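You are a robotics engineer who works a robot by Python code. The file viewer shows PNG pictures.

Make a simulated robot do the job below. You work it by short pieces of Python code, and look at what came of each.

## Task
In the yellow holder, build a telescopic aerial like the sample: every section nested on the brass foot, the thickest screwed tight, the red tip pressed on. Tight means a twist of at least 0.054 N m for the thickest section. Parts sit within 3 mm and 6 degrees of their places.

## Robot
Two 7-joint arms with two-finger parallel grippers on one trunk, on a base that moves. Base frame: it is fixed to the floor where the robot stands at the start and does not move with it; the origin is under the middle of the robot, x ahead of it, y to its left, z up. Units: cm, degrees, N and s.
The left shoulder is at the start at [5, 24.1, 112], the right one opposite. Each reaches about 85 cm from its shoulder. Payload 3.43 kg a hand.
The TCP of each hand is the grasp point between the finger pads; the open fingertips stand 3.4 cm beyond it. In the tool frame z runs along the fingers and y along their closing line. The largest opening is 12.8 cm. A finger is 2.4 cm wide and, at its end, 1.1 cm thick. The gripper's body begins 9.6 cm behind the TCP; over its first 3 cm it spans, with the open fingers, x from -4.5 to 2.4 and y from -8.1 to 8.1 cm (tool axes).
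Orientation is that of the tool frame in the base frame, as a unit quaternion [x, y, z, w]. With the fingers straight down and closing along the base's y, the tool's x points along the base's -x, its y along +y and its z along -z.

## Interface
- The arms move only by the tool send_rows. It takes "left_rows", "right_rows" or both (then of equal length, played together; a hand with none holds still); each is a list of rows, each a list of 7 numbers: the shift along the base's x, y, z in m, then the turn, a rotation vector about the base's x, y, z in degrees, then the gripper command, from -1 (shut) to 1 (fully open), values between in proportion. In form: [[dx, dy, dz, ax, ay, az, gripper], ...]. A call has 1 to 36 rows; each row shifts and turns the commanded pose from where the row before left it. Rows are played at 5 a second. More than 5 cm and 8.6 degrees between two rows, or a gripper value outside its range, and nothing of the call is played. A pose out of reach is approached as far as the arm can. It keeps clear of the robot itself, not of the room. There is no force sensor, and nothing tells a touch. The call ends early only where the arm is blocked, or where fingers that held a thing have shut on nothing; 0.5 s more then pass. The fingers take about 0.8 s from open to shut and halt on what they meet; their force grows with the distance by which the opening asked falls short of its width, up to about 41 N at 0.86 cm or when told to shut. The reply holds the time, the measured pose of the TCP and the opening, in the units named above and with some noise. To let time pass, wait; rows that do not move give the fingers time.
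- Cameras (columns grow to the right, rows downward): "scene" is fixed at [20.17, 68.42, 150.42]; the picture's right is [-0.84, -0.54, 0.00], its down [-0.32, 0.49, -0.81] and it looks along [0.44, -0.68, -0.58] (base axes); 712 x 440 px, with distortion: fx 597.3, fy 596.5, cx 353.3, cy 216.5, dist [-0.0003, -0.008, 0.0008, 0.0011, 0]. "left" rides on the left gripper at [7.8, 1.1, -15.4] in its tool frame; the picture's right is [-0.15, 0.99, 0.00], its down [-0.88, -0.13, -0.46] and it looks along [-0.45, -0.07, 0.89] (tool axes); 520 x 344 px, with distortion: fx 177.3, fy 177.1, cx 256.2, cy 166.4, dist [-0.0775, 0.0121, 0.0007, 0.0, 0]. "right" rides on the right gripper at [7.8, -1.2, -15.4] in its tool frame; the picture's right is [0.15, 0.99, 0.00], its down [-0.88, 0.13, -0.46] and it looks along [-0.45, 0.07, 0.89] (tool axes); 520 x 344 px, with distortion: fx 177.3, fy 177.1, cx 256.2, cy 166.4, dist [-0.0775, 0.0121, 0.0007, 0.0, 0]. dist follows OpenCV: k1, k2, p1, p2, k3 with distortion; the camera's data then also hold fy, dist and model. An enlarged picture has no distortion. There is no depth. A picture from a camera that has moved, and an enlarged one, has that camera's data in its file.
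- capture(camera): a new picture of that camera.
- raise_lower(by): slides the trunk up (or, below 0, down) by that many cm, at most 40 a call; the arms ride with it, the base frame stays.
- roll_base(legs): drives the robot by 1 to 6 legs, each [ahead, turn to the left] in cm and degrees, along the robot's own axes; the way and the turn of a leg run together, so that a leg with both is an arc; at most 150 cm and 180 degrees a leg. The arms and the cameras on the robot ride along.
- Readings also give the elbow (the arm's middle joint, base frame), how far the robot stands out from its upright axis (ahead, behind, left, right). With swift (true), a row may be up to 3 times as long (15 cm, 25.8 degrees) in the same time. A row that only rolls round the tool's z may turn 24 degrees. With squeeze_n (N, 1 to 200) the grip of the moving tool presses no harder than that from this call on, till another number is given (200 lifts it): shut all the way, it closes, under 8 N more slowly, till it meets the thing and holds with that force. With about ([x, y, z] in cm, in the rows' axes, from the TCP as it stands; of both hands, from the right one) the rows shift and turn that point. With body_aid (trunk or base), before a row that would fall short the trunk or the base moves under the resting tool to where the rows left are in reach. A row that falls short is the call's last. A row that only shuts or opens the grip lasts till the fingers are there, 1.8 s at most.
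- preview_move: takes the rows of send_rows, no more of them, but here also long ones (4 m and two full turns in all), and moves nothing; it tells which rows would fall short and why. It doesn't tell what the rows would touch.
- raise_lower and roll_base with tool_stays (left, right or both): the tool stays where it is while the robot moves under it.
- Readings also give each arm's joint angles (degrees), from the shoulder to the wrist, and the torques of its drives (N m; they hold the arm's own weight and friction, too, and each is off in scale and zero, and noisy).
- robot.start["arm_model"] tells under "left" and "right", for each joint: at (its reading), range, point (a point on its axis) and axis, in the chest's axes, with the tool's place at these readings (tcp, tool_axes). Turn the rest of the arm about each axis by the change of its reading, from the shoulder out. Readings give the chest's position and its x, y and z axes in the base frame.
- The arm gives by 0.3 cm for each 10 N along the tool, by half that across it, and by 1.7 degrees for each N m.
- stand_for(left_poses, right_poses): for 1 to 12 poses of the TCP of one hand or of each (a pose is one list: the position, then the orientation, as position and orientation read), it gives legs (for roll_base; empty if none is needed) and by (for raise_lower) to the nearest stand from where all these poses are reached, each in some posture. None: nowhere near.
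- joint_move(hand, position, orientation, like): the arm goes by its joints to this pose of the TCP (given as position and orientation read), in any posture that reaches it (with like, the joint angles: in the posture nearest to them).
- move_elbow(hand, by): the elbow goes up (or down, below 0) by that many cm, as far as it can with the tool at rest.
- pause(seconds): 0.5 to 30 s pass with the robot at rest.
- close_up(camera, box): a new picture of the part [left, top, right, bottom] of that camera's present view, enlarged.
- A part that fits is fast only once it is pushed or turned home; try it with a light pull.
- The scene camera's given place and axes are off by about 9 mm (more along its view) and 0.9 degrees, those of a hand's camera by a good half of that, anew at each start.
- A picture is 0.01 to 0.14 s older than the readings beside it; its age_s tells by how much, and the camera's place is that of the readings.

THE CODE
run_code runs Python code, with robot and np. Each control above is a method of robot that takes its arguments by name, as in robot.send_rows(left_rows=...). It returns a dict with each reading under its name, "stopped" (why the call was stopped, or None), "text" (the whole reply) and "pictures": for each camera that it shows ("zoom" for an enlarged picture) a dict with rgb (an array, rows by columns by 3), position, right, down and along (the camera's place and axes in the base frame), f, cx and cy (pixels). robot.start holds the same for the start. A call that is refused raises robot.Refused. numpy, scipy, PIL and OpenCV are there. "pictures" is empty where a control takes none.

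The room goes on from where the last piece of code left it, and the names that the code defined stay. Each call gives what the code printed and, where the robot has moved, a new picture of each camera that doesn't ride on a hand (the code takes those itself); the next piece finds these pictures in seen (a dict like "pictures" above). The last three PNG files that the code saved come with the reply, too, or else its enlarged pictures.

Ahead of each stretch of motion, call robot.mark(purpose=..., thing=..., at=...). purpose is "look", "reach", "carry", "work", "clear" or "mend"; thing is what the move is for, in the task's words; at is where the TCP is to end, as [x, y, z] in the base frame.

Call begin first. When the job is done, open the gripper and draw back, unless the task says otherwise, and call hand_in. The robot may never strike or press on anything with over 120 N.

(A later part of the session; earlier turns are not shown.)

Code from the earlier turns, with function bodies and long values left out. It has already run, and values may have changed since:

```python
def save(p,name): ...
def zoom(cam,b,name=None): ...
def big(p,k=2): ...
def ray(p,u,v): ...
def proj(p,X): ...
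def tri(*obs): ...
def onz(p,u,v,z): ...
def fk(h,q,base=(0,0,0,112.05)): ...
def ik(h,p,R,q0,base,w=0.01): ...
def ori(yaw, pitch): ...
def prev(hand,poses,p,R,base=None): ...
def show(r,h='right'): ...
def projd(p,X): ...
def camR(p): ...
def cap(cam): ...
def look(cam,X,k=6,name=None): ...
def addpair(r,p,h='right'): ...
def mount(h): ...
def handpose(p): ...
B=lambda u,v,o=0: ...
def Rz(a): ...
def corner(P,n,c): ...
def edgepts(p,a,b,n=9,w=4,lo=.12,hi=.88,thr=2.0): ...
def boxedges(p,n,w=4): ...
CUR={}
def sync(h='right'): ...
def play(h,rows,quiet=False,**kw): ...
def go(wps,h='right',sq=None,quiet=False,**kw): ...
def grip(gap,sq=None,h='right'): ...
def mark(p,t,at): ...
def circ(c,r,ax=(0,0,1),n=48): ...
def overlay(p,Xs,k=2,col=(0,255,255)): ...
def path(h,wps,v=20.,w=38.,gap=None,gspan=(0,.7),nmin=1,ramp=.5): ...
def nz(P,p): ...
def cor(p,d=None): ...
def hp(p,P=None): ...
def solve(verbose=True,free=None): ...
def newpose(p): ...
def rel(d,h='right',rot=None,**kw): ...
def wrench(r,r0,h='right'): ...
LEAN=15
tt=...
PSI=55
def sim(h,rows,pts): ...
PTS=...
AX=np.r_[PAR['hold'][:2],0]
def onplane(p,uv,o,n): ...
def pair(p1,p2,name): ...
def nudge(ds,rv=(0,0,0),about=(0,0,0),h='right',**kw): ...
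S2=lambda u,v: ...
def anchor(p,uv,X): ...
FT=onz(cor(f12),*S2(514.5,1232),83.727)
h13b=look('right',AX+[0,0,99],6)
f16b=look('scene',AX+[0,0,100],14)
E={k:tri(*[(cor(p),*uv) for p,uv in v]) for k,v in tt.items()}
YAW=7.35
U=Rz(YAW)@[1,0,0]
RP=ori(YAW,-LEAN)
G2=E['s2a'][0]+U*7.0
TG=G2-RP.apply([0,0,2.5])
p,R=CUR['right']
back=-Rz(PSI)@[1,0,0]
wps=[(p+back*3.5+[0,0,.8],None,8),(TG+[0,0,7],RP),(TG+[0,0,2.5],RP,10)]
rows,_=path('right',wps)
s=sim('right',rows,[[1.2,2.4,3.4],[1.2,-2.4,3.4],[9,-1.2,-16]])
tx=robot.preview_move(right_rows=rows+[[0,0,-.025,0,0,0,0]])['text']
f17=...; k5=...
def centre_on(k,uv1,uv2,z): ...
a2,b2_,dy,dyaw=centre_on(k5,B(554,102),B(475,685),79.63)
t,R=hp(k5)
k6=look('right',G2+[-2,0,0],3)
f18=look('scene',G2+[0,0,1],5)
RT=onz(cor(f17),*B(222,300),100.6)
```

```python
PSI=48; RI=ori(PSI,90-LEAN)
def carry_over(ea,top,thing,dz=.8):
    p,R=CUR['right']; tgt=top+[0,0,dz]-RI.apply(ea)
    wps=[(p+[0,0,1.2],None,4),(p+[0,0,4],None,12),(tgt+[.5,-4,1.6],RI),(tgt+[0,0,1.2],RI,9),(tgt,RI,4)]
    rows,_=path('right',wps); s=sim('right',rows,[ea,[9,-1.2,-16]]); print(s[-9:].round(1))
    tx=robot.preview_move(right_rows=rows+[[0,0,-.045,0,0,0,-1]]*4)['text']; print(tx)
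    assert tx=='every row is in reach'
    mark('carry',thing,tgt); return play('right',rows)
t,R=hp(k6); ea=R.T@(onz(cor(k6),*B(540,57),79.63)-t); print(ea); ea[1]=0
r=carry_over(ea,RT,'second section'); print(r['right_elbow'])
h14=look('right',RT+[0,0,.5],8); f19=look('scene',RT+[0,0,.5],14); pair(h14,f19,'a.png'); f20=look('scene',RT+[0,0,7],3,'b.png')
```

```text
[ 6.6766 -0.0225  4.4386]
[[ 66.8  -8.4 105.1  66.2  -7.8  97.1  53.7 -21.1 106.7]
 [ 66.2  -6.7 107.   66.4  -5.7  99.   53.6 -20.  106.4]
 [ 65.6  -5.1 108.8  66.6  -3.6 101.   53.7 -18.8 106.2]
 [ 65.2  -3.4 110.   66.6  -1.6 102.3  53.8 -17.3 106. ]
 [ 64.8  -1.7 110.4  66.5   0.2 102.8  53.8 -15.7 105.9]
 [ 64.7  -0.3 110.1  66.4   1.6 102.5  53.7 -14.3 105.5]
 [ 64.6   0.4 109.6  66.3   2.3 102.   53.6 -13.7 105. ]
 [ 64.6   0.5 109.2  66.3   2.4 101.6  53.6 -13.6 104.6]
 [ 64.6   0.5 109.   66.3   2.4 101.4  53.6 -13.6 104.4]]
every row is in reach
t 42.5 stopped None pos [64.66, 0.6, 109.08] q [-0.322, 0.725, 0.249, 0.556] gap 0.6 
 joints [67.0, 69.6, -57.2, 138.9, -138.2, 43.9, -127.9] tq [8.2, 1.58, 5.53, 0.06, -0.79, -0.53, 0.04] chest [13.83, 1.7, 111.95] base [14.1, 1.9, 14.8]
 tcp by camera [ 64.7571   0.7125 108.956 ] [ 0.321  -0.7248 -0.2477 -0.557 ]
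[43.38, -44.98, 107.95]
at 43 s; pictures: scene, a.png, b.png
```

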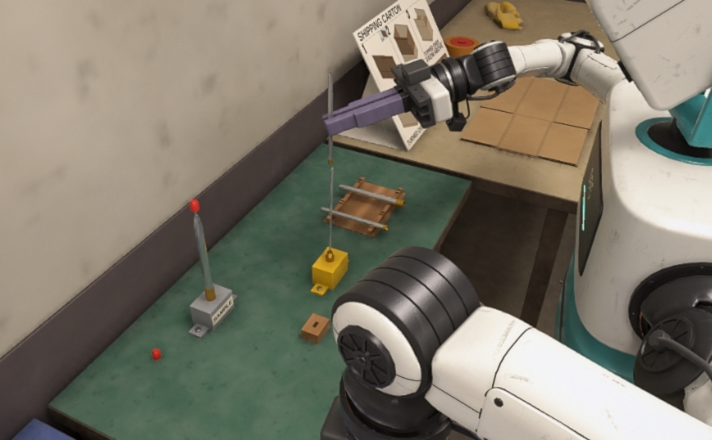

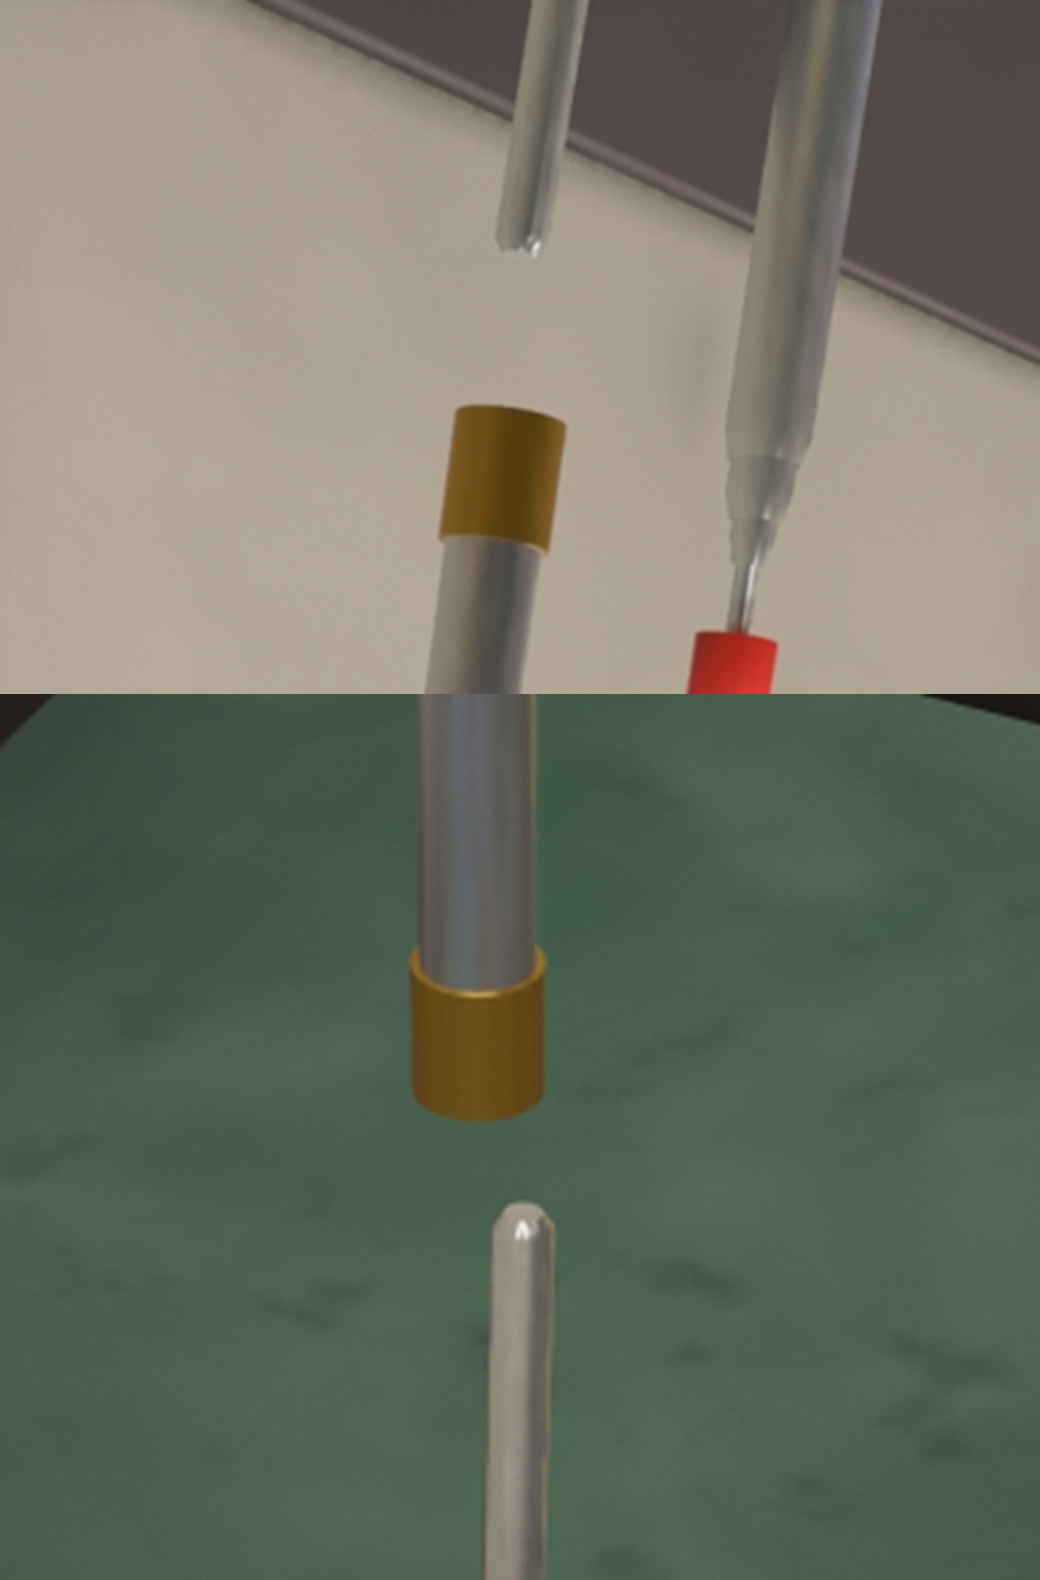

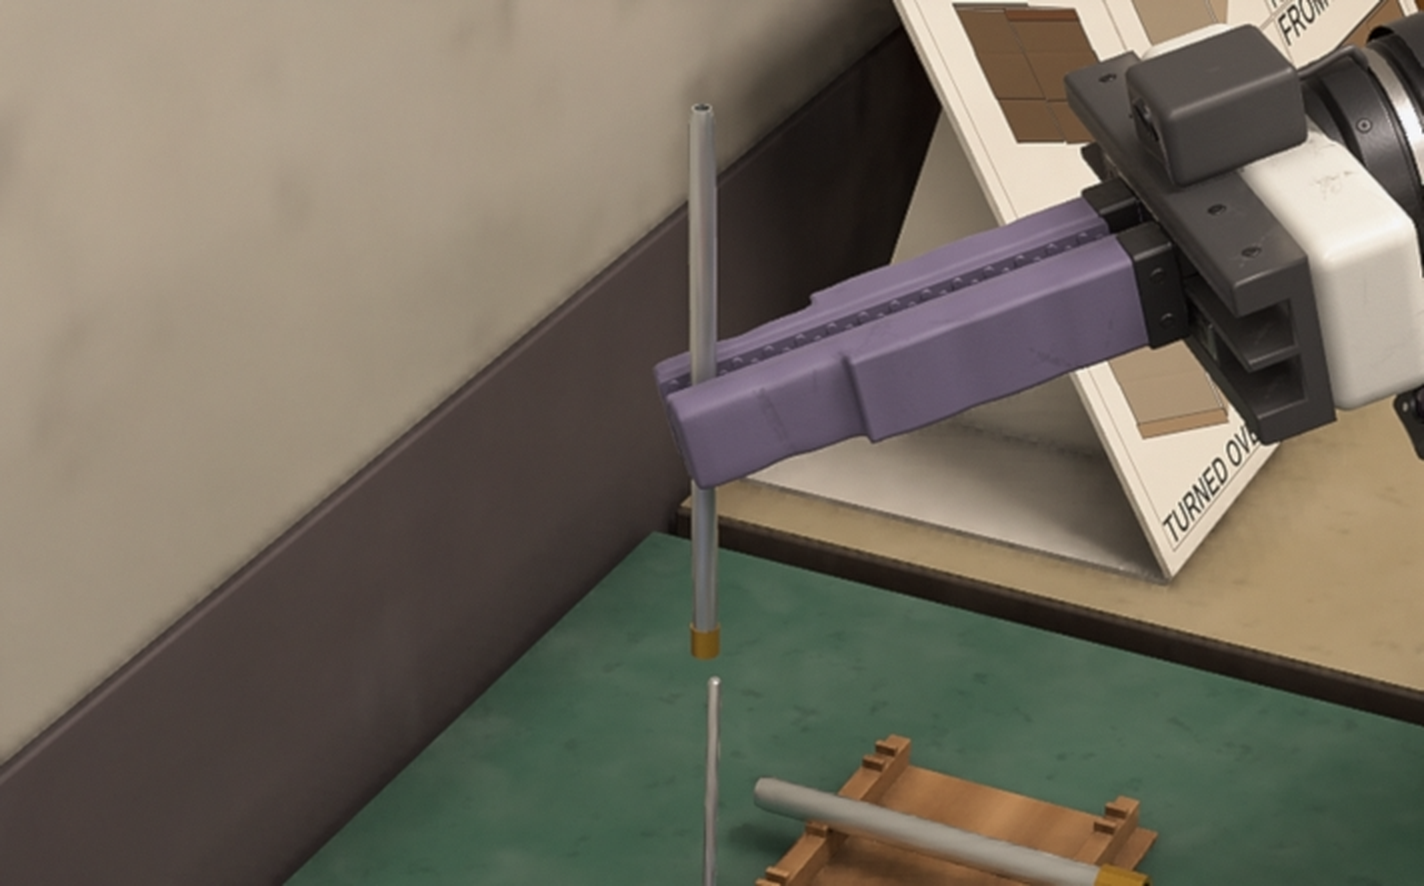

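```python
def offs(hh,ff,hrod,frod,hend,fend):
    a=tri((cor(hh),*B(*hrod)),(cor(ff),*S2(*frod))); b=tri((cor(hh),*B(*hend)),(cor(ff),*S2(*fend))); print('rod',a,'end',b,'d',a[0]-b[0]); return a[0],b[0]
a,b=offs(h14,f19,(520,256),(523,1213),(511.5,419),(478.5,1086))
t,R=hp(h14); top=onplane(f20,B(702,107),b,R[:,1]); u=(top-b)/np.linalg.norm(top-b); print(top,u,np.linalg.norm(top-b)); ea=R.T@(b-t); print(ea)
d=a-b
mark('carry','second section',AX+[0,0,83.75]-RI.apply(ea))
r=nudge([[d[0],d[1],d[2]+.22]],rv=np.cross(u,[0,0,1]),about=ea,v=2,ramp=.3)
h15=look('right',RT+[0,0,.5],8); f21=look('scene',RT+[0,0,.5],14); pair(h15,f21,'a.png')
```

```text
rod (array([ 66.3212,   2.2845, 100.5309]), [0.016, 0.016]) end (array([ 66.4292,   2.5542, 101.4662]), [0.022, 0.022]) d [-0.108  -0.2697 -0.9352]
[ 66.4033   2.5197 116.6136] [-0.0017 -0.0023  1.    ] 15.147513359930498
[ 6.5912 -0.0113  4.3344]
t 43.6 stopped None pos [64.57, 0.35, 108.28] q [-0.323, 0.725, 0.245, 0.557] gap 0.6 
 joints [65.7, 70.5, -57.4, 139.4, -139.6, 43.1, -127.7] tq [8.71, 1.41, 5.5, 0.23, -0.79, -0.55, 0.01] chest [13.83, 1.7, 111.95] base [14.1, 1.9, 14.8]
 tcp by camera [ 64.6335   0.4661 108.3642] [ 0.3233 -0.724  -0.2456 -0.5576]
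at 44 s; pictures: scene, a.png
```

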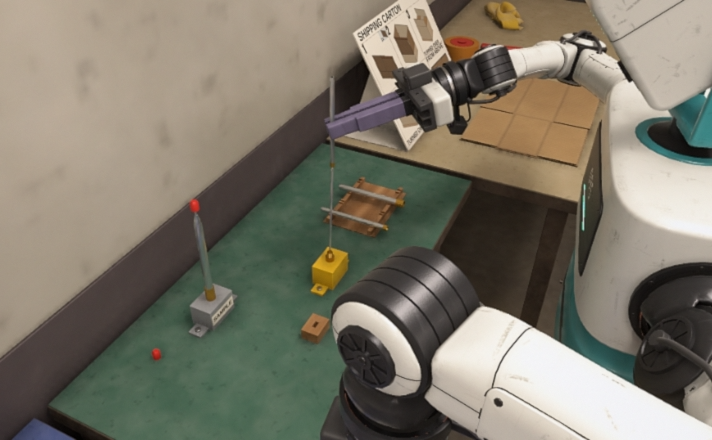

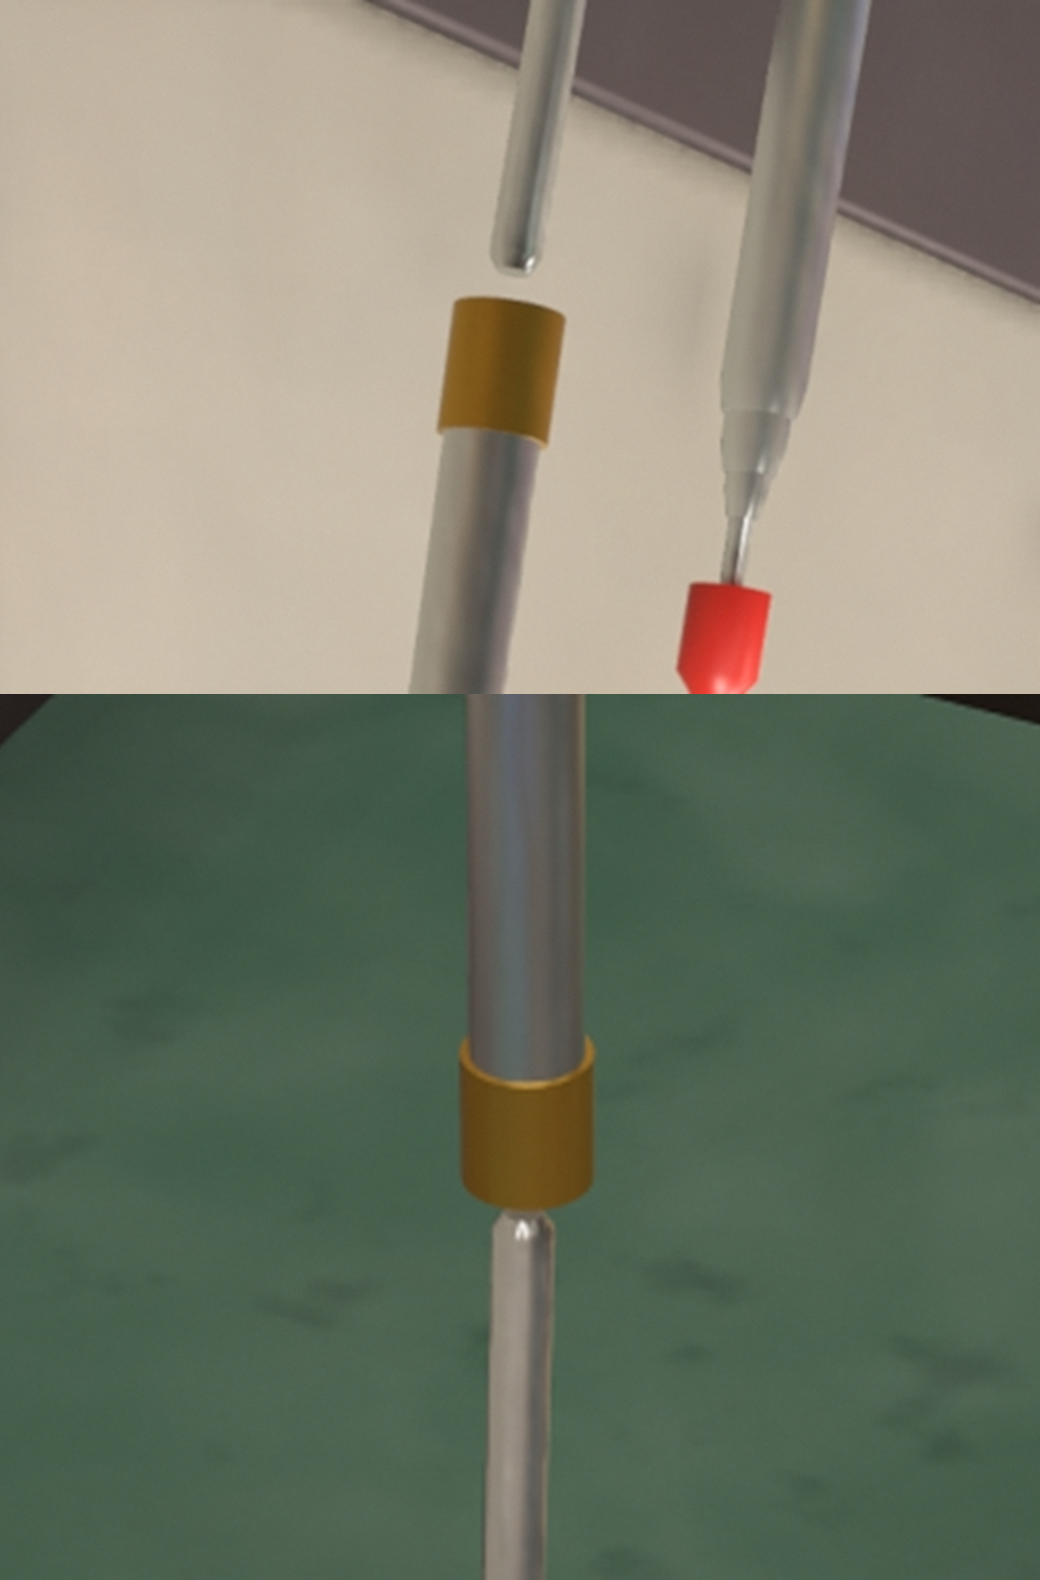

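```python
r0=r
r=nudge([[.01,.03,-1.1]],v=1.8,ramp=.2); print(wrench(r,r0))
h16=look('right',RT+[0,0,0],8); f22=look('scene',RT+[0,0,0],14); pair(h16,f22,'a.png')
```

```text
t 44.9 stopped None pos [64.42, 0.57, 107.23] q [-0.323, 0.725, 0.245, 0.557] gap 0.6 
 joints [63.6, 70.5, -57.8, 139.6, -142.6, 42.2, -126.6] tq [7.95, 2.98, 5.24, 0.53, -0.8, -0.67, 0.02] chest [13.83, 1.7, 111.95] base [14.1, 1.9, 14.8]
 tcp by camera [ 64.5108   0.5516 107.263 ] [ 0.3236 -0.7245 -0.246  -0.5566]
[ 1.7133  1.5684 -0.539 ]
at 45 s; pictures: scene, a.png
```

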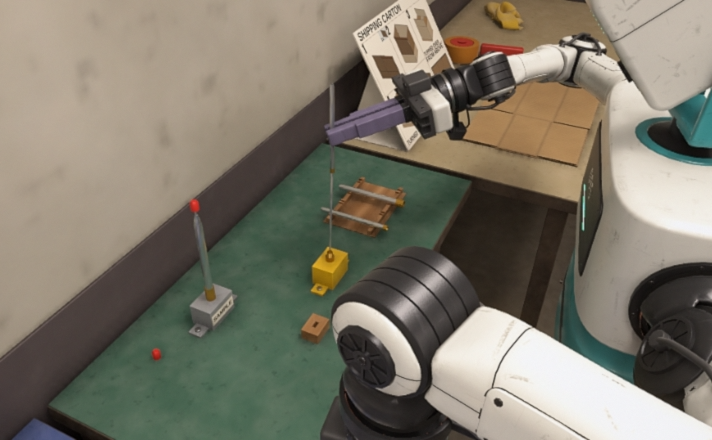

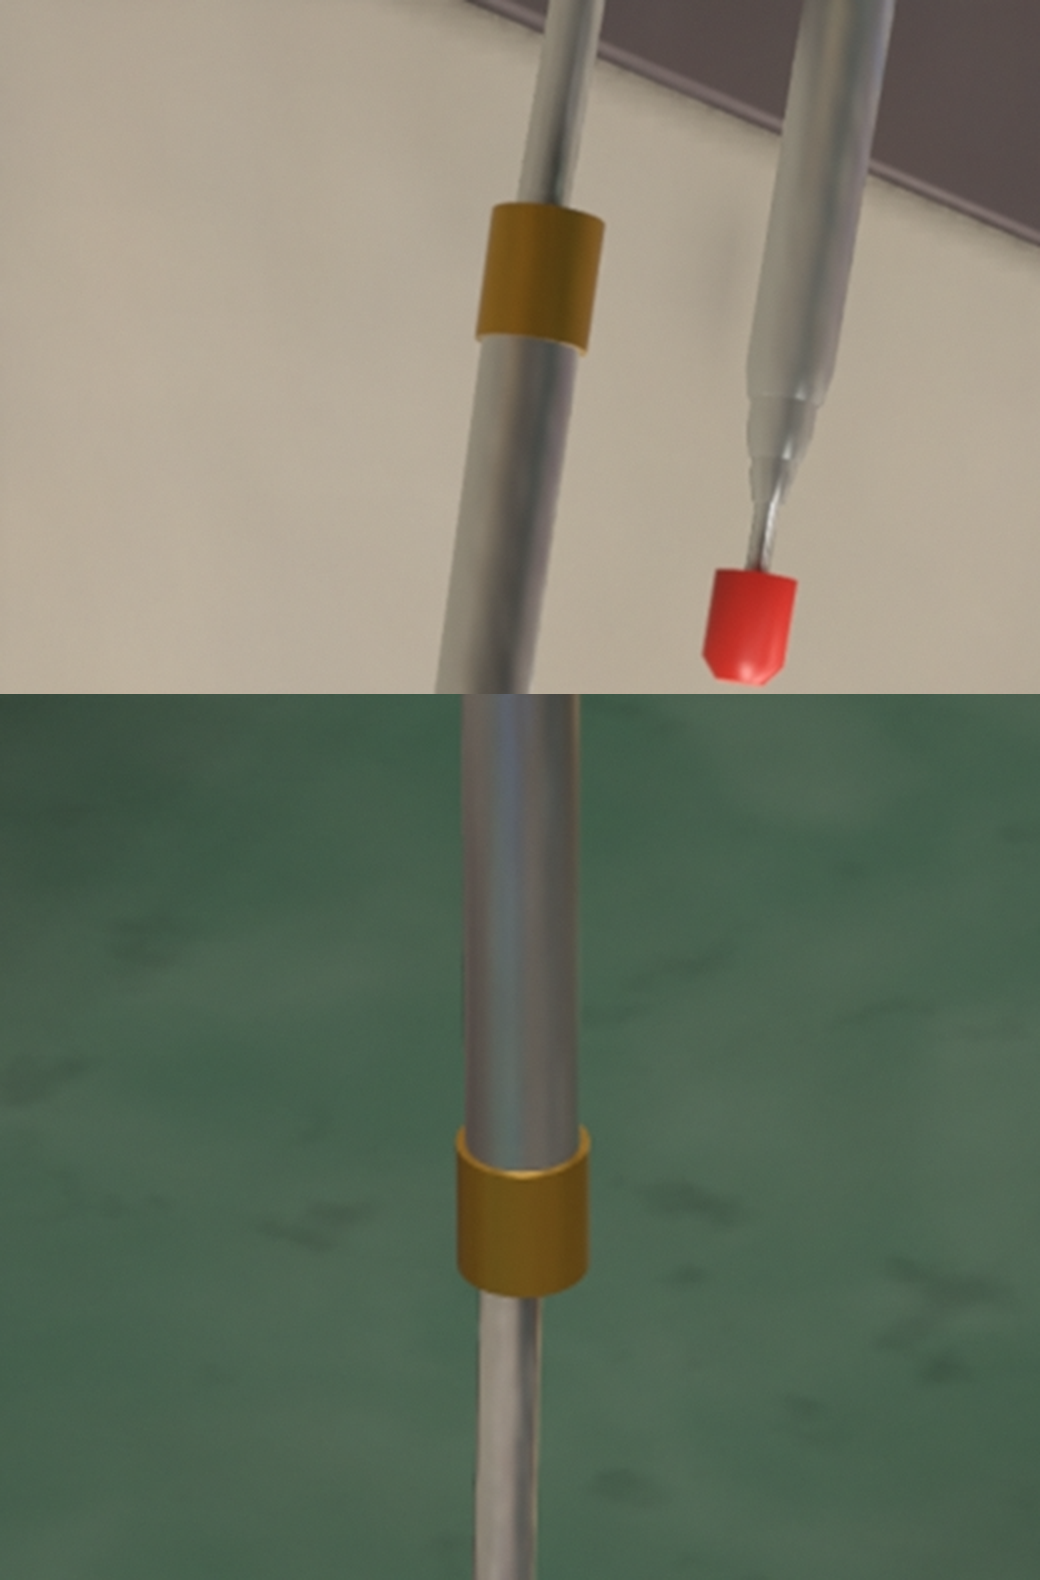

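```python
b=tri((cor(h16),*B(549.5,217)),(cor(f22),*S2(523,1263))); print(b); b=b[0]; d=FT-b
ds=[[d[0],d[1],-2,3],[d[0],d[1],86.8-b[2],6]]
p,R=CUR['right']; rows,_=path('right',[(p+x[:3],None,x[3]) for x in ds]); tx=robot.preview_move(right_rows=rows+[[0,0,-.01,0,0,0,-1]]*3)['text']; print(tx); assert tx=='every row is in reach'
r=play('right',rows); print(r['right_elbow'])
h17=look('right',FT+[0,0,1],5); f23=look('scene',FT+[0,0,1.2],14); pair(h17,f23,'a.png'); f24=look('scene',FT+[0,0,9],3,'b.png')
```

```text
(array([66.2325,  2.4016, 99.7655]), [0.03, 0.03])
every row is in reach
t 48.4 stopped None pos [64.7, 1.13, 94.3] q [-0.323, 0.725, 0.245, 0.557] gap 0.6 
 joints [18.7, 57.9, -37.0, 133.8, -164.1, 34.4, -137.3] tq [6.82, 4.24, 4.9, 4.0, -0.71, -0.56, -0.01] chest [13.85, 1.71, 111.99] base [14.1, 1.9, 14.8]
 tcp by camera [64.7128  1.1277 94.3662] [ 0.3234 -0.7243 -0.2451 -0.5574]
[38.04, -43.14, 96.07]
at 48 s; pictures: scene, a.png, b.png
```

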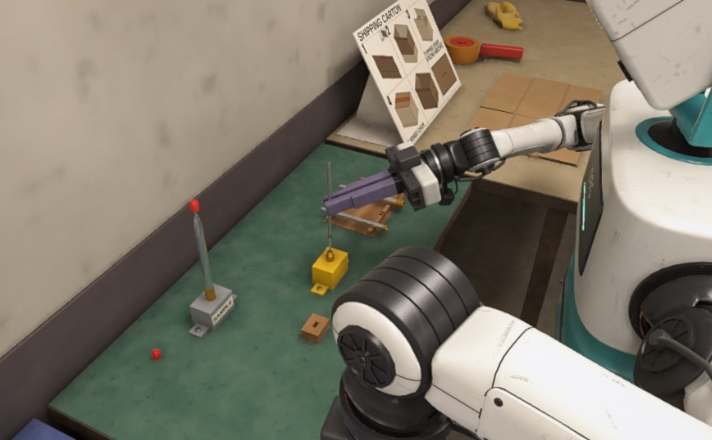

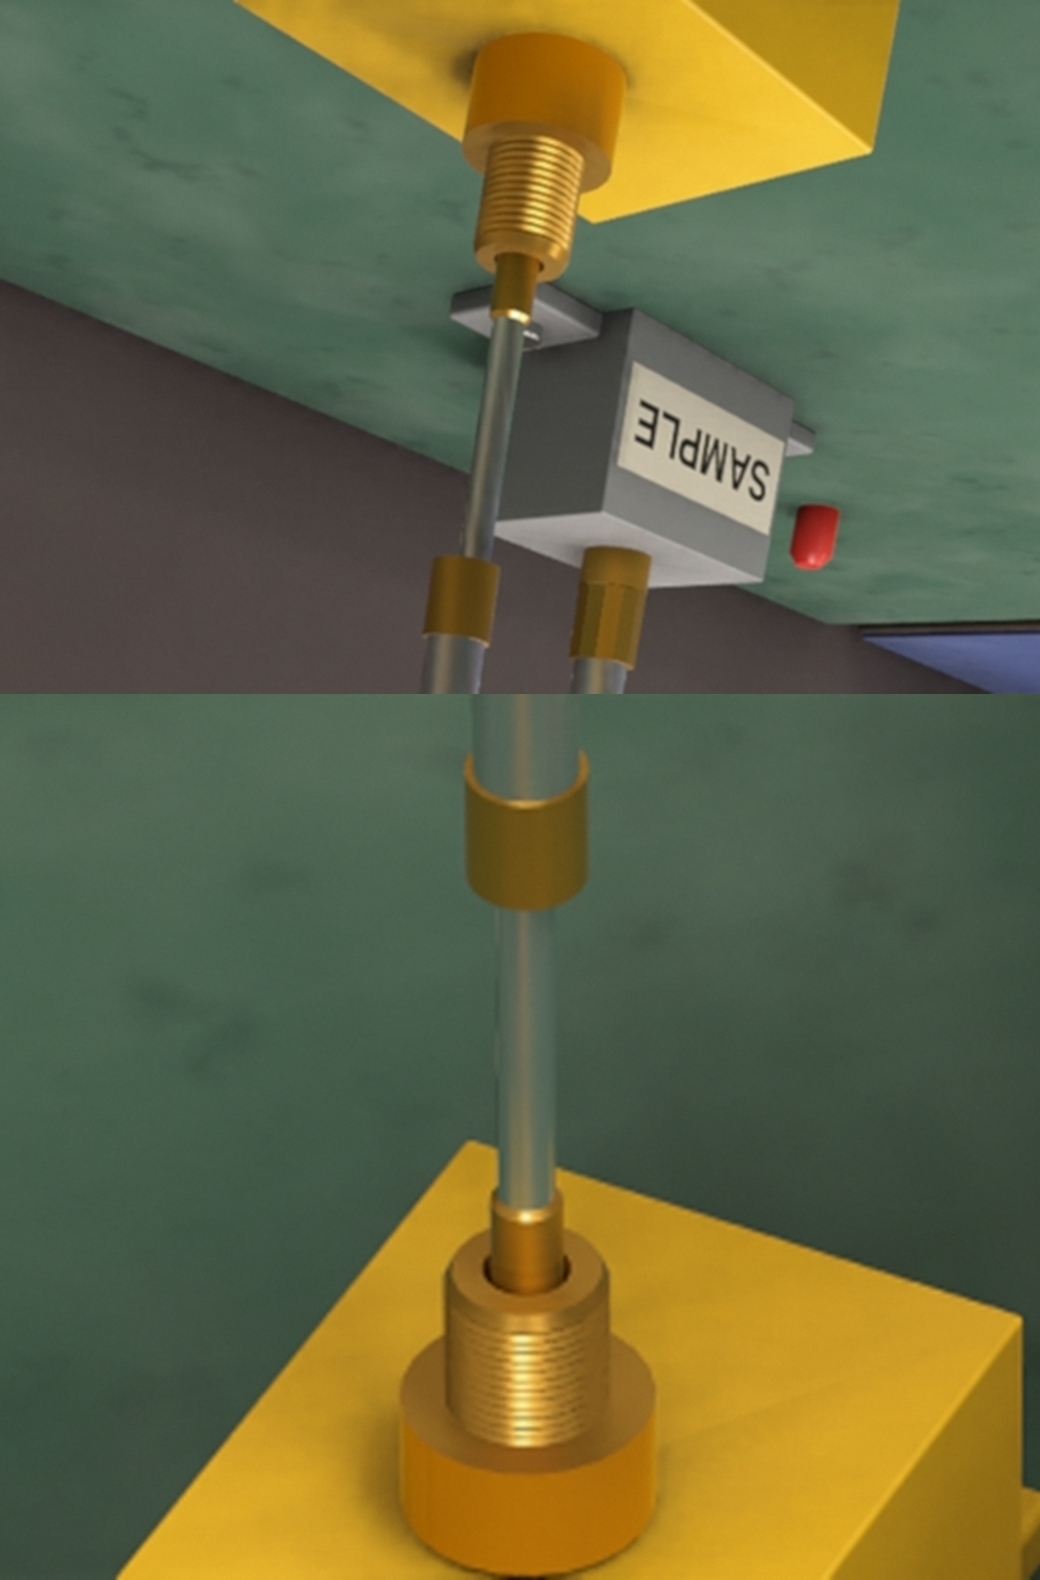

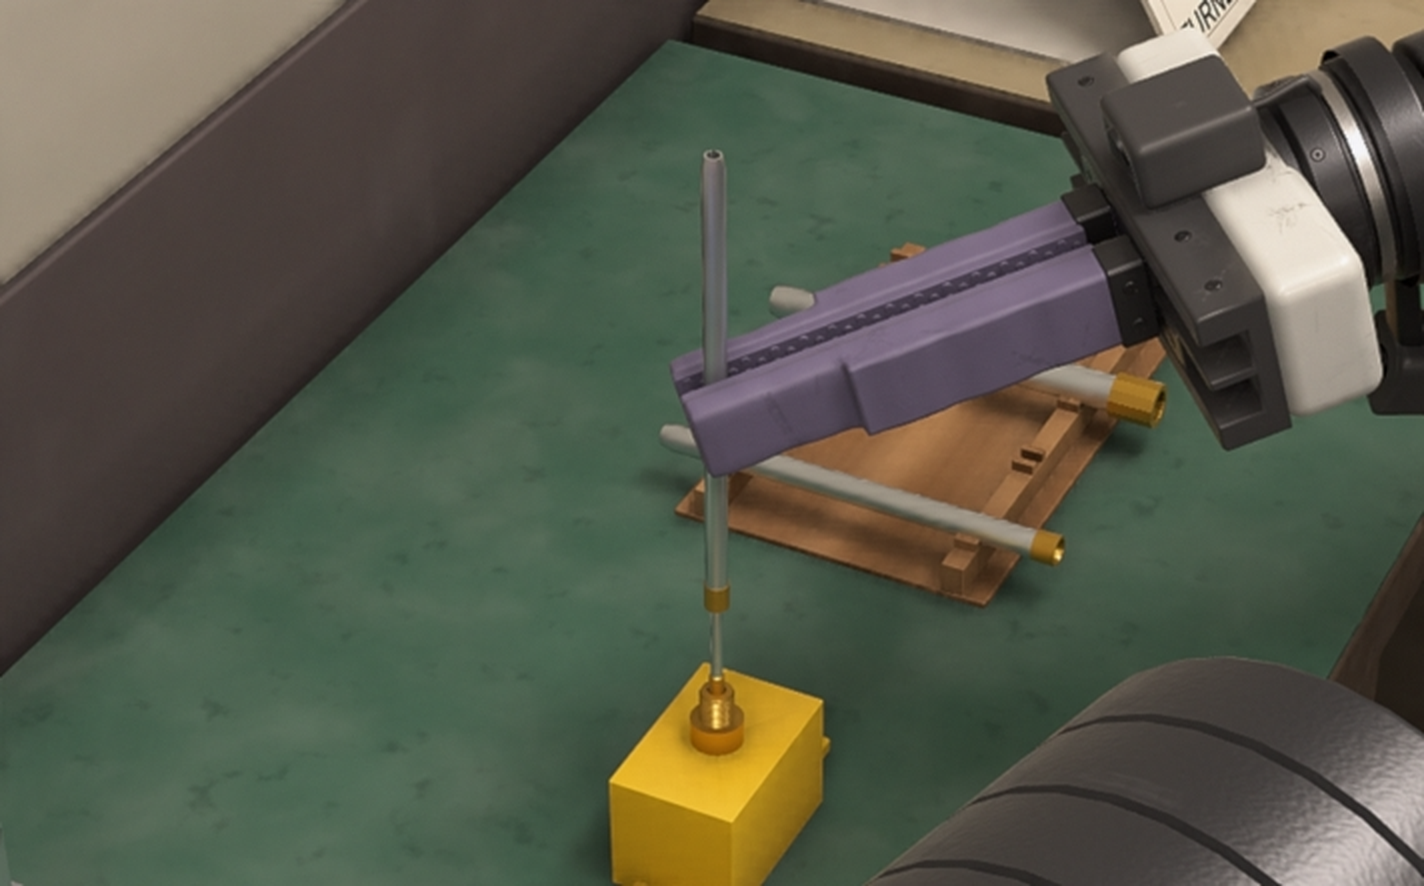

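```python
PTS+=[(h17,'hold',[None,None,B(872,153),B(595,223)]),(h17,'samp',[None,B(601,511),B(763,581),None,B(634,309),B(793,398)])]
solve(free=[newpose(h17)])
b=tri((cor(h17),*B(466,563)),(cor(f23),*S2(526,870))); print(b); b=b[0]; FC=np.r_[(FT[:2]+AX[:2])/2,FT[2]]; d=FC-b; print(d)
t,R=hp(h17); top=onplane(f24,B(713.5,154),b,R[:,1]); u=(top-b)/np.linalg.norm(top-b); print(top,u)
r0=r
r=nudge([[d[0],d[1],-.4,1],[d[0],d[1],84.55-b[2],2.5]],ramp=.3); print(wrench(r,r0))
h18=look('right',FT+[0,0,0],5); f25=look('scene',FT+[0,0,1.2],14); pair(h18,f25,'a.png'); f26=look('scene',FT+[0,0,16],10,'b.png')
```

```text
pt right 25 hold 0.45; pt right 25 samp 0.69; 
nright25 [ 0.007 -0.015 -0.067 -0.059  0.028  0.03 ] +- [0.036 0.048 0.058 0.063 0.066 0.093]
(array([66.4397,  2.9825, 86.8284]), [0.012, 0.012])
[-0.103   0.2126 -3.1014]
[ 66.3489   3.0226 101.9552] [-0.006   0.0027  1.    ]
t 50.3 stopped None pos [64.61, 1.5, 92.09] q [-0.323, 0.725, 0.245, 0.557] gap 0.6 
 joints [11.9, 52.7, -32.9, 131.8, -164.2, 33.1, -144.0] tq [7.32, 4.25, 4.73, 4.3, -0.39, -0.76, 0.03] chest [13.85, 1.71, 112.11] base [14.1, 1.9, 14.8]
 tcp by camera [64.6051  1.5808 92.2889] [ 0.3239 -0.7237 -0.2459 -0.5576]
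[ 0.7221 -1.5386  0.3662]
at 50 s; pictures: scene, a.png, b.png
```

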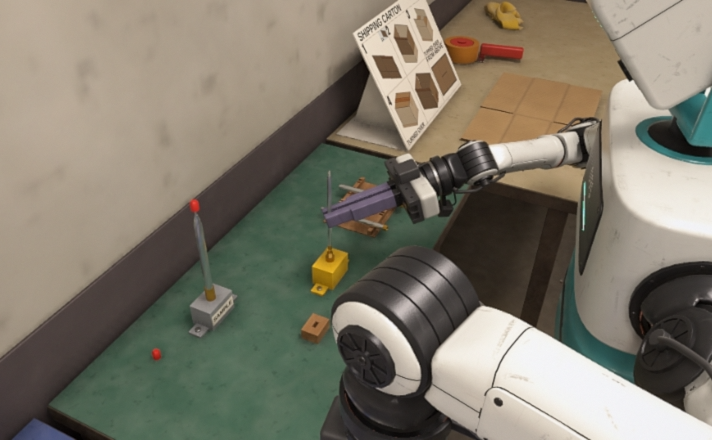

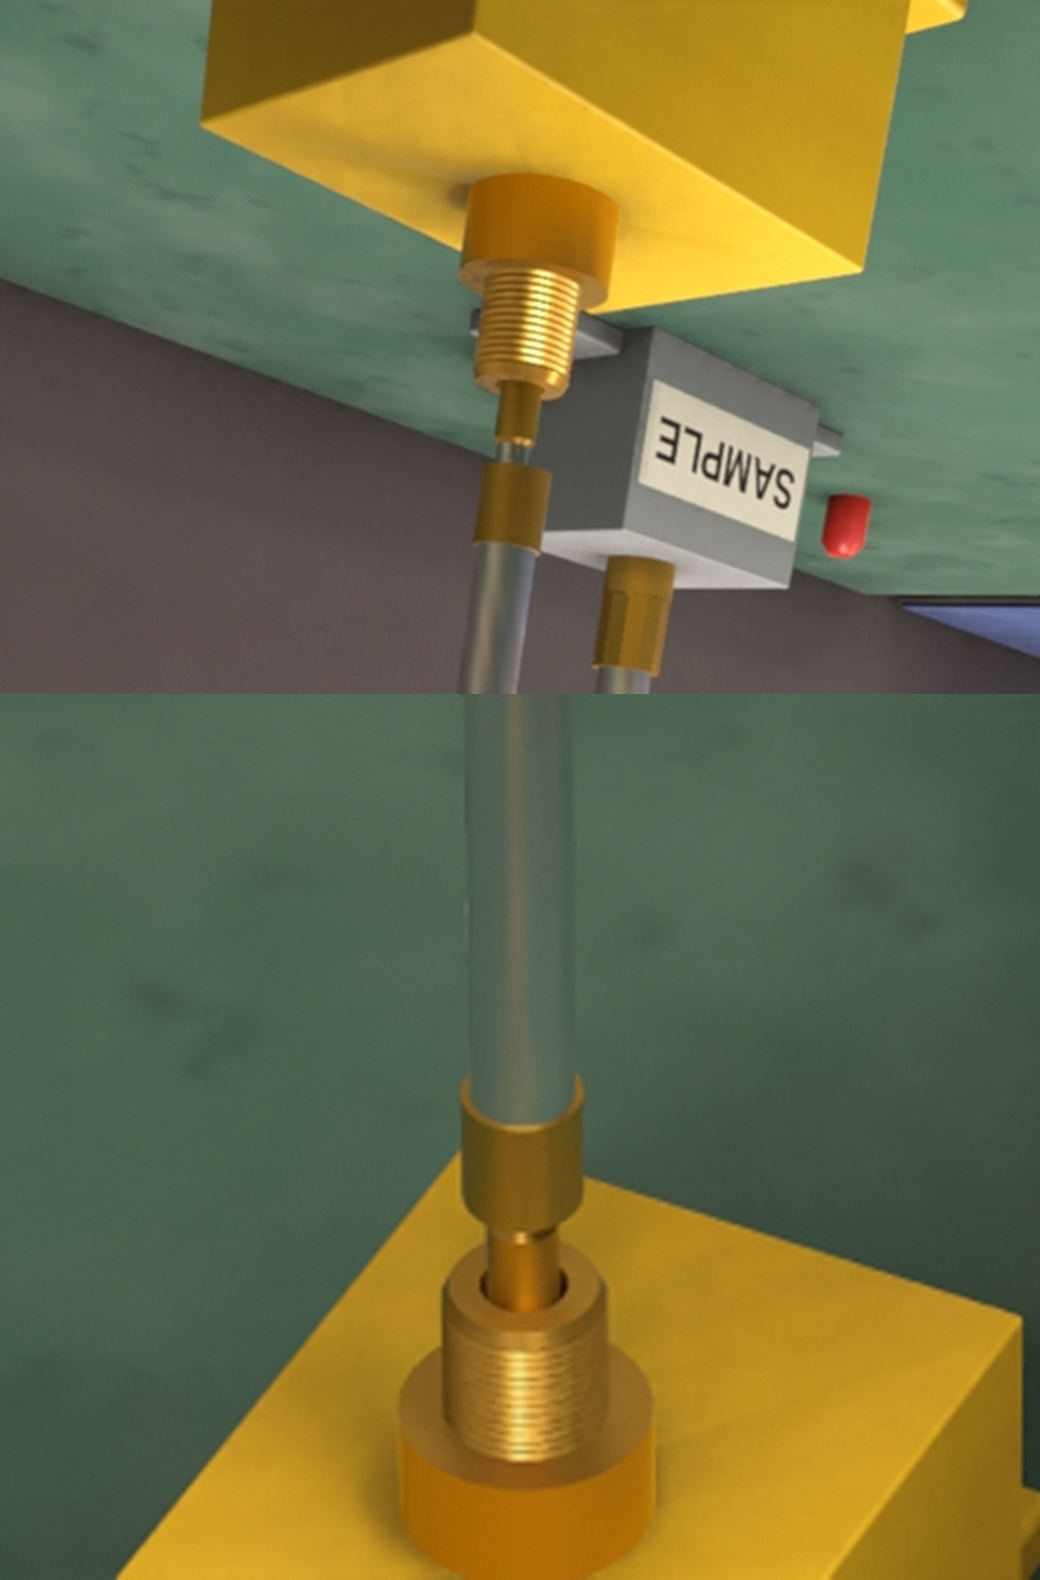

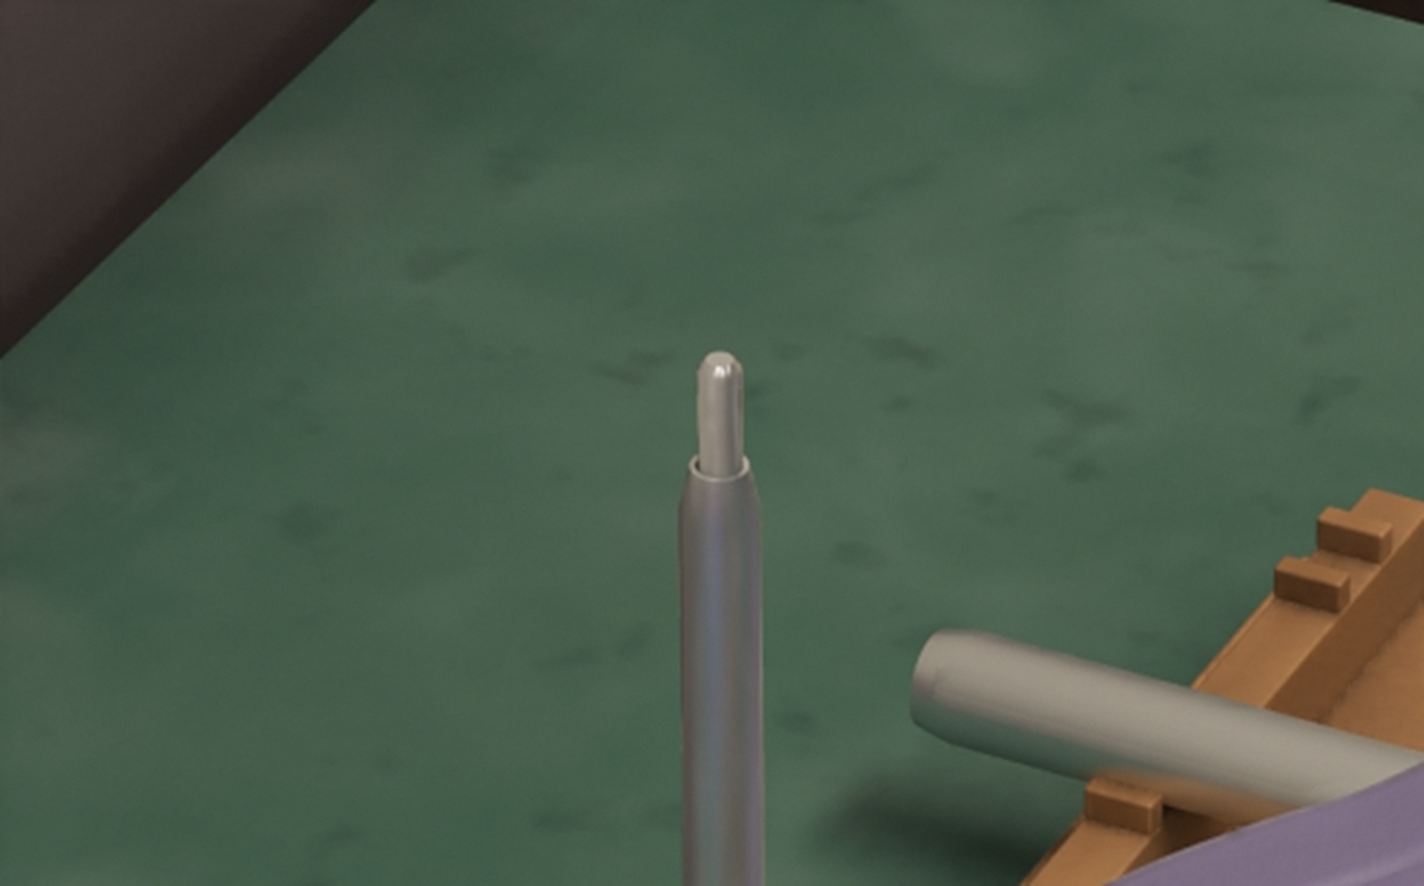

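```python
PTS+=[(h18,'hold',[B(200,125),B(474,32),B(863,271),B(594,314)])]
solve(False,free=[newpose(h18)])
b=tri((cor(h18),*B(516,470)),(cor(f25),*S2(523,1195))); print(b); b=b[0]; d=FC-b; print(d)
r0=r
r=nudge([[d[0]*.6,d[1]*.6,-.15,.6],[d[0]*.6,d[1]*.6,d[2]-.03,1.5]],ramp=.2); print(wrench(r,r0))
h19=look('right',FT+[0,0,0],5); f27=look('scene',FT+[0,0,1.2],14); pair(h19,f27,'a.png')
```

```text
(array([66.2831,  3.2924, 84.5485]), [0.009, 0.009])
[ 0.0537 -0.0973 -0.8215]
t 51.5 stopped None pos [64.62, 1.35, 91.38] q [-0.324, 0.723, 0.245, 0.558] gap 0.6 
 joints [10.0, 51.9, -31.9, 130.8, -164.2, 31.7, -145.8] tq [5.89, 4.01, 4.22, 4.86, -0.37, -0.47, -0.06] chest [13.85, 1.72, 112.06] base [14.1, 1.9, 14.8]
 tcp by camera [64.6206  1.2628 91.4563] [ 0.3243 -0.7239 -0.2456 -0.5572]
[3.3124 3.5284 0.0345]
at 52 s; pictures: scene, a.png
```

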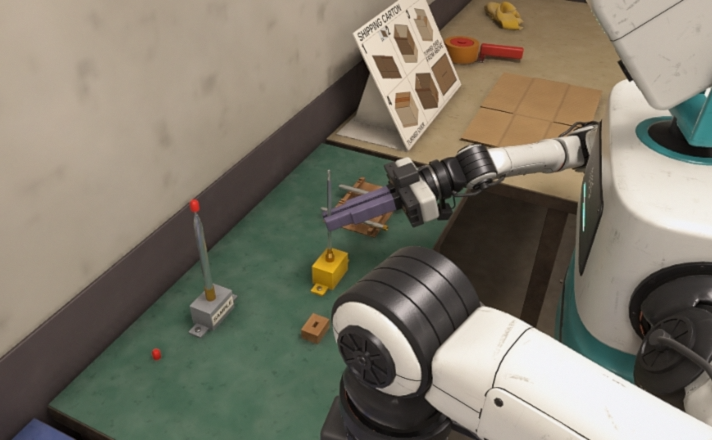

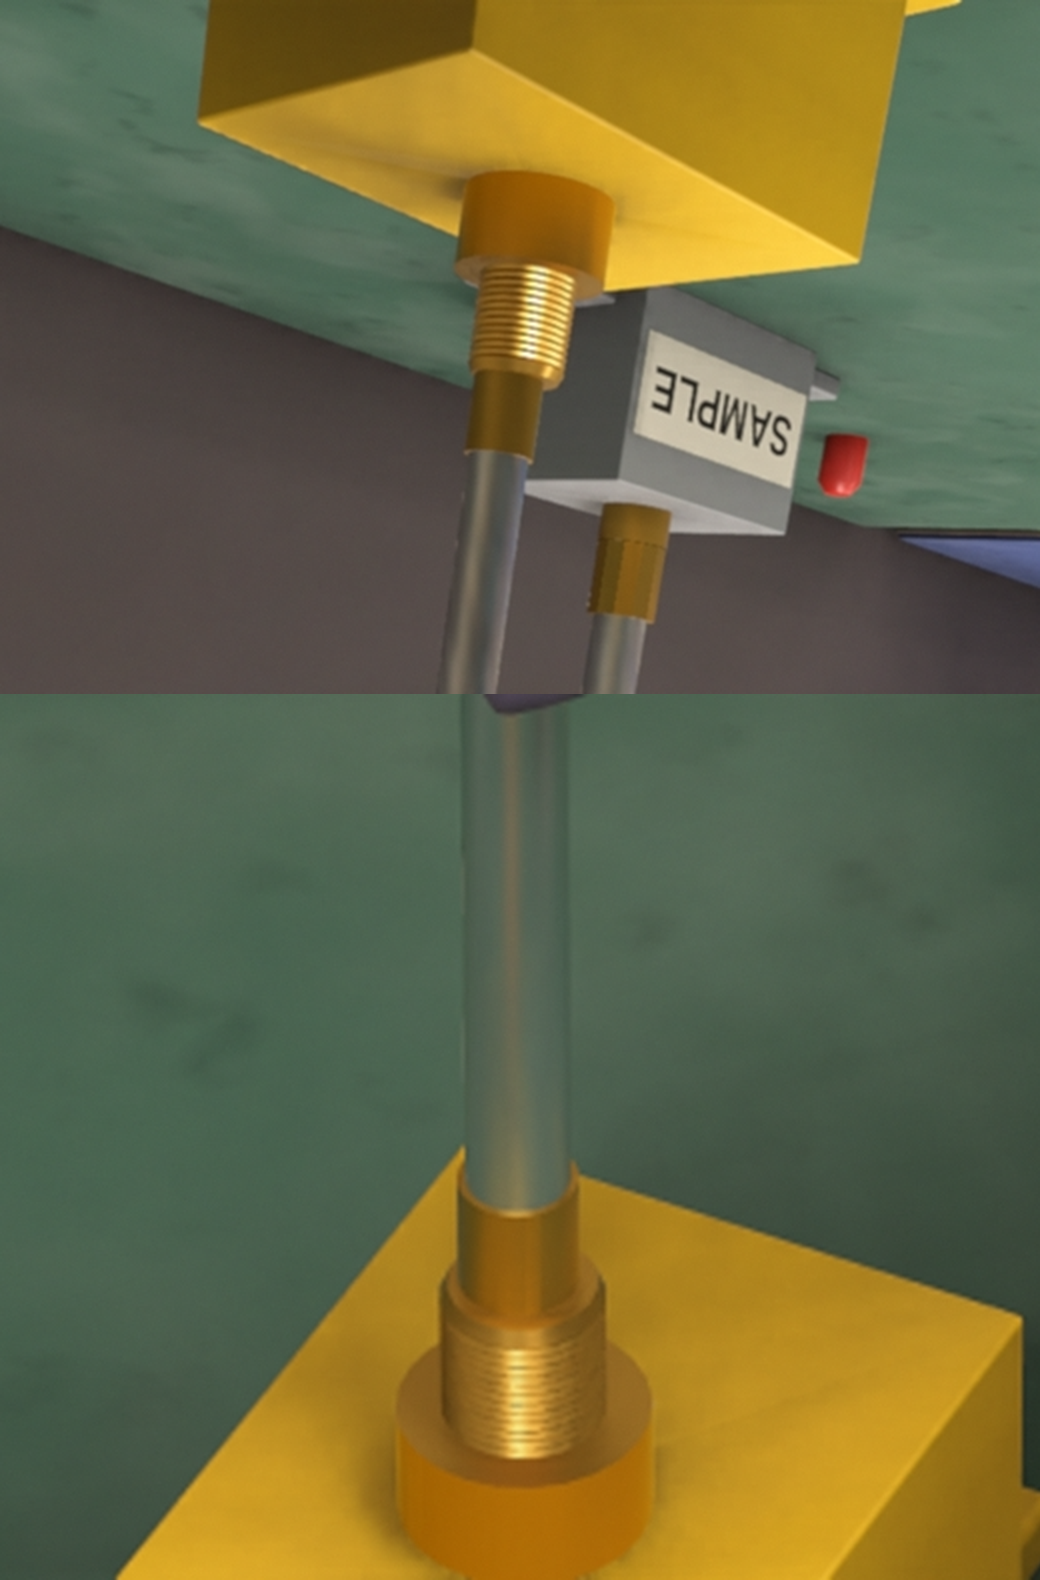

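```python
def handpts(gap,h='right'):
    import itertools as it
    P=[(x,s*(gap/2+y),z) for x in(-1.2,1.2) for s in(-1,1) for y,z in((0,3.4),(1.2,3.4),(0,0),(1.8,0),(0,-5),(2.2,-5),(2.2,-9.6))]
    P+=list(it.product((-4.5,0,2.6),np.linspace(-8.2,8.2,9),(-9.6,-12.5,-16)))+list(it.product((6,10.5),(-3.5,3.5),(-14,-19)))+list(it.product((-4.5,4.5),(-4.5,4.5),(-20,-28)))
    return np.array(P,float)
def clearance(h,rows,gap,c,ztop,skip=0):
    s=sim(h,rows,handpts(gap))[skip:,3:].reshape(len(rows)-skip,-1,3); d=np.hypot(np.linalg.norm(s[...,:2]-c[:2],axis=2),np.maximum(s[...,2]-ztop,0)); return d.min(1).round(1),s[...,2].min().round(1)
mark('clear','second section',CUR['right'][0])
r=grip(3.0)
G3=E['s3a'][0]+U*7.0; G3[2]=79.78; TG=G3-RP.apply([0,0,2.38]); print(TG)
p,R=CUR['right']; back=-Rz(PSI)@[1,0,0]
wps=[(p+back*4+[0,0,.8],None,8),(TG+[0,0,7],RP),(TG+[0,0,2.5],RP,10)]
rows,_=path('right',wps); c,zm=clearance('right',rows,3,AX,101); print(c,zm); tx=robot.preview_move(right_rows=rows+[[0,0,-.025,0,0,0,0]])['text']; print(tx)
if tx=='every row is in reach' and c[3:].min()>2.5:
    mark('reach','third section',TG); r=play('right',rows)
    k7=look('right',G3+[-1,0,0],2.4,'a.png'); f28=look('scene',G3+[2,0,3],5,'b.png')
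```

```text
t 52.2 stopped None pos [64.72, 1.37, 91.11] q [-0.323, 0.724, 0.245, 0.558] gap 2.95 
 joints [9.8, 51.8, -31.9, 130.7, -164.3, 31.6, -145.8] tq [7.88, 3.95, 4.4, 4.82, -0.39, -0.82, -0.03] chest [13.85, 1.72, 112.06] base [14.1, 1.9, 14.8]
 tcp by camera [64.8975  1.3744 91.2492] [ 0.3233 -0.7241 -0.2449 -0.5578]
[ 71.3614 -11.6486  82.0789]
[1.4 1.3 1.8 2.4 2.7 2.7 2.9 3.6 4.4 5.4 5.3 4.5 4.8 5.8 6.1 6.7 7.2 7.7 7.8 7.8 7.8] 81.0
every row is in reach
at 52 s; pictures: scene
```

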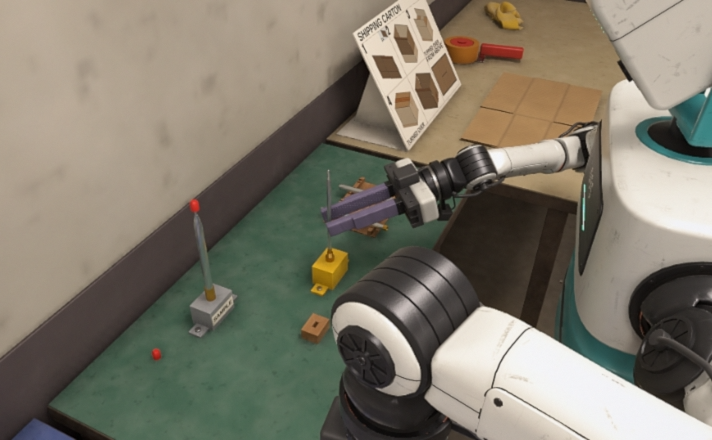

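```python
wps=[(p+back*5+[0,0,1],None,9),(TG+[0,-.5,7],RP),(TG+[0,0,2.5],RP,10)]
rows,_=path('right',wps); c,zm=clearance('right',rows,3,AX,101); print(c,zm); tx=robot.preview_move(right_rows=rows+[[0,0,-.025,0,0,0,0]])['text']; print(tx)
assert tx=='every row is in reach' and c[4:].min()>2.5
mark('reach','third section',TG); r=play('right',rows)
k7=look('right',G3+[-1,0,0],2.4,'a.png'); f28=look('scene',G3+[2,0,3],5,'b.png')
```

```text
[1.4 1.3 2.1 3.1 3.6 3.6 3.7 4.2 4.9 5.8 6.1 5.2 5.2 6.2 6.6 7.1 7.6 8.  7.9 7.8 7.8] 81.0
every row is in reach
t 57.0 stopped None pos [71.23, -11.38, 84.49] q [-0.064, 0.989, -0.008, -0.132] gap 2.95 
 joints [75.8, 34.9, -72.5, 64.6, -95.4, 105.7, -143.7] tq [15.32, 0.97, 4.75, 1.56, 0.06, 0.24, 0.05] chest [13.81, 1.71, 111.98] base [14.1, 1.9, 14.8]
 tcp by camera [ 71.2075 -11.4183  84.5316] [ 0.0642 -0.9891  0.0077  0.1319]
at 57 s; pictures: scene, a.png, b.png
```

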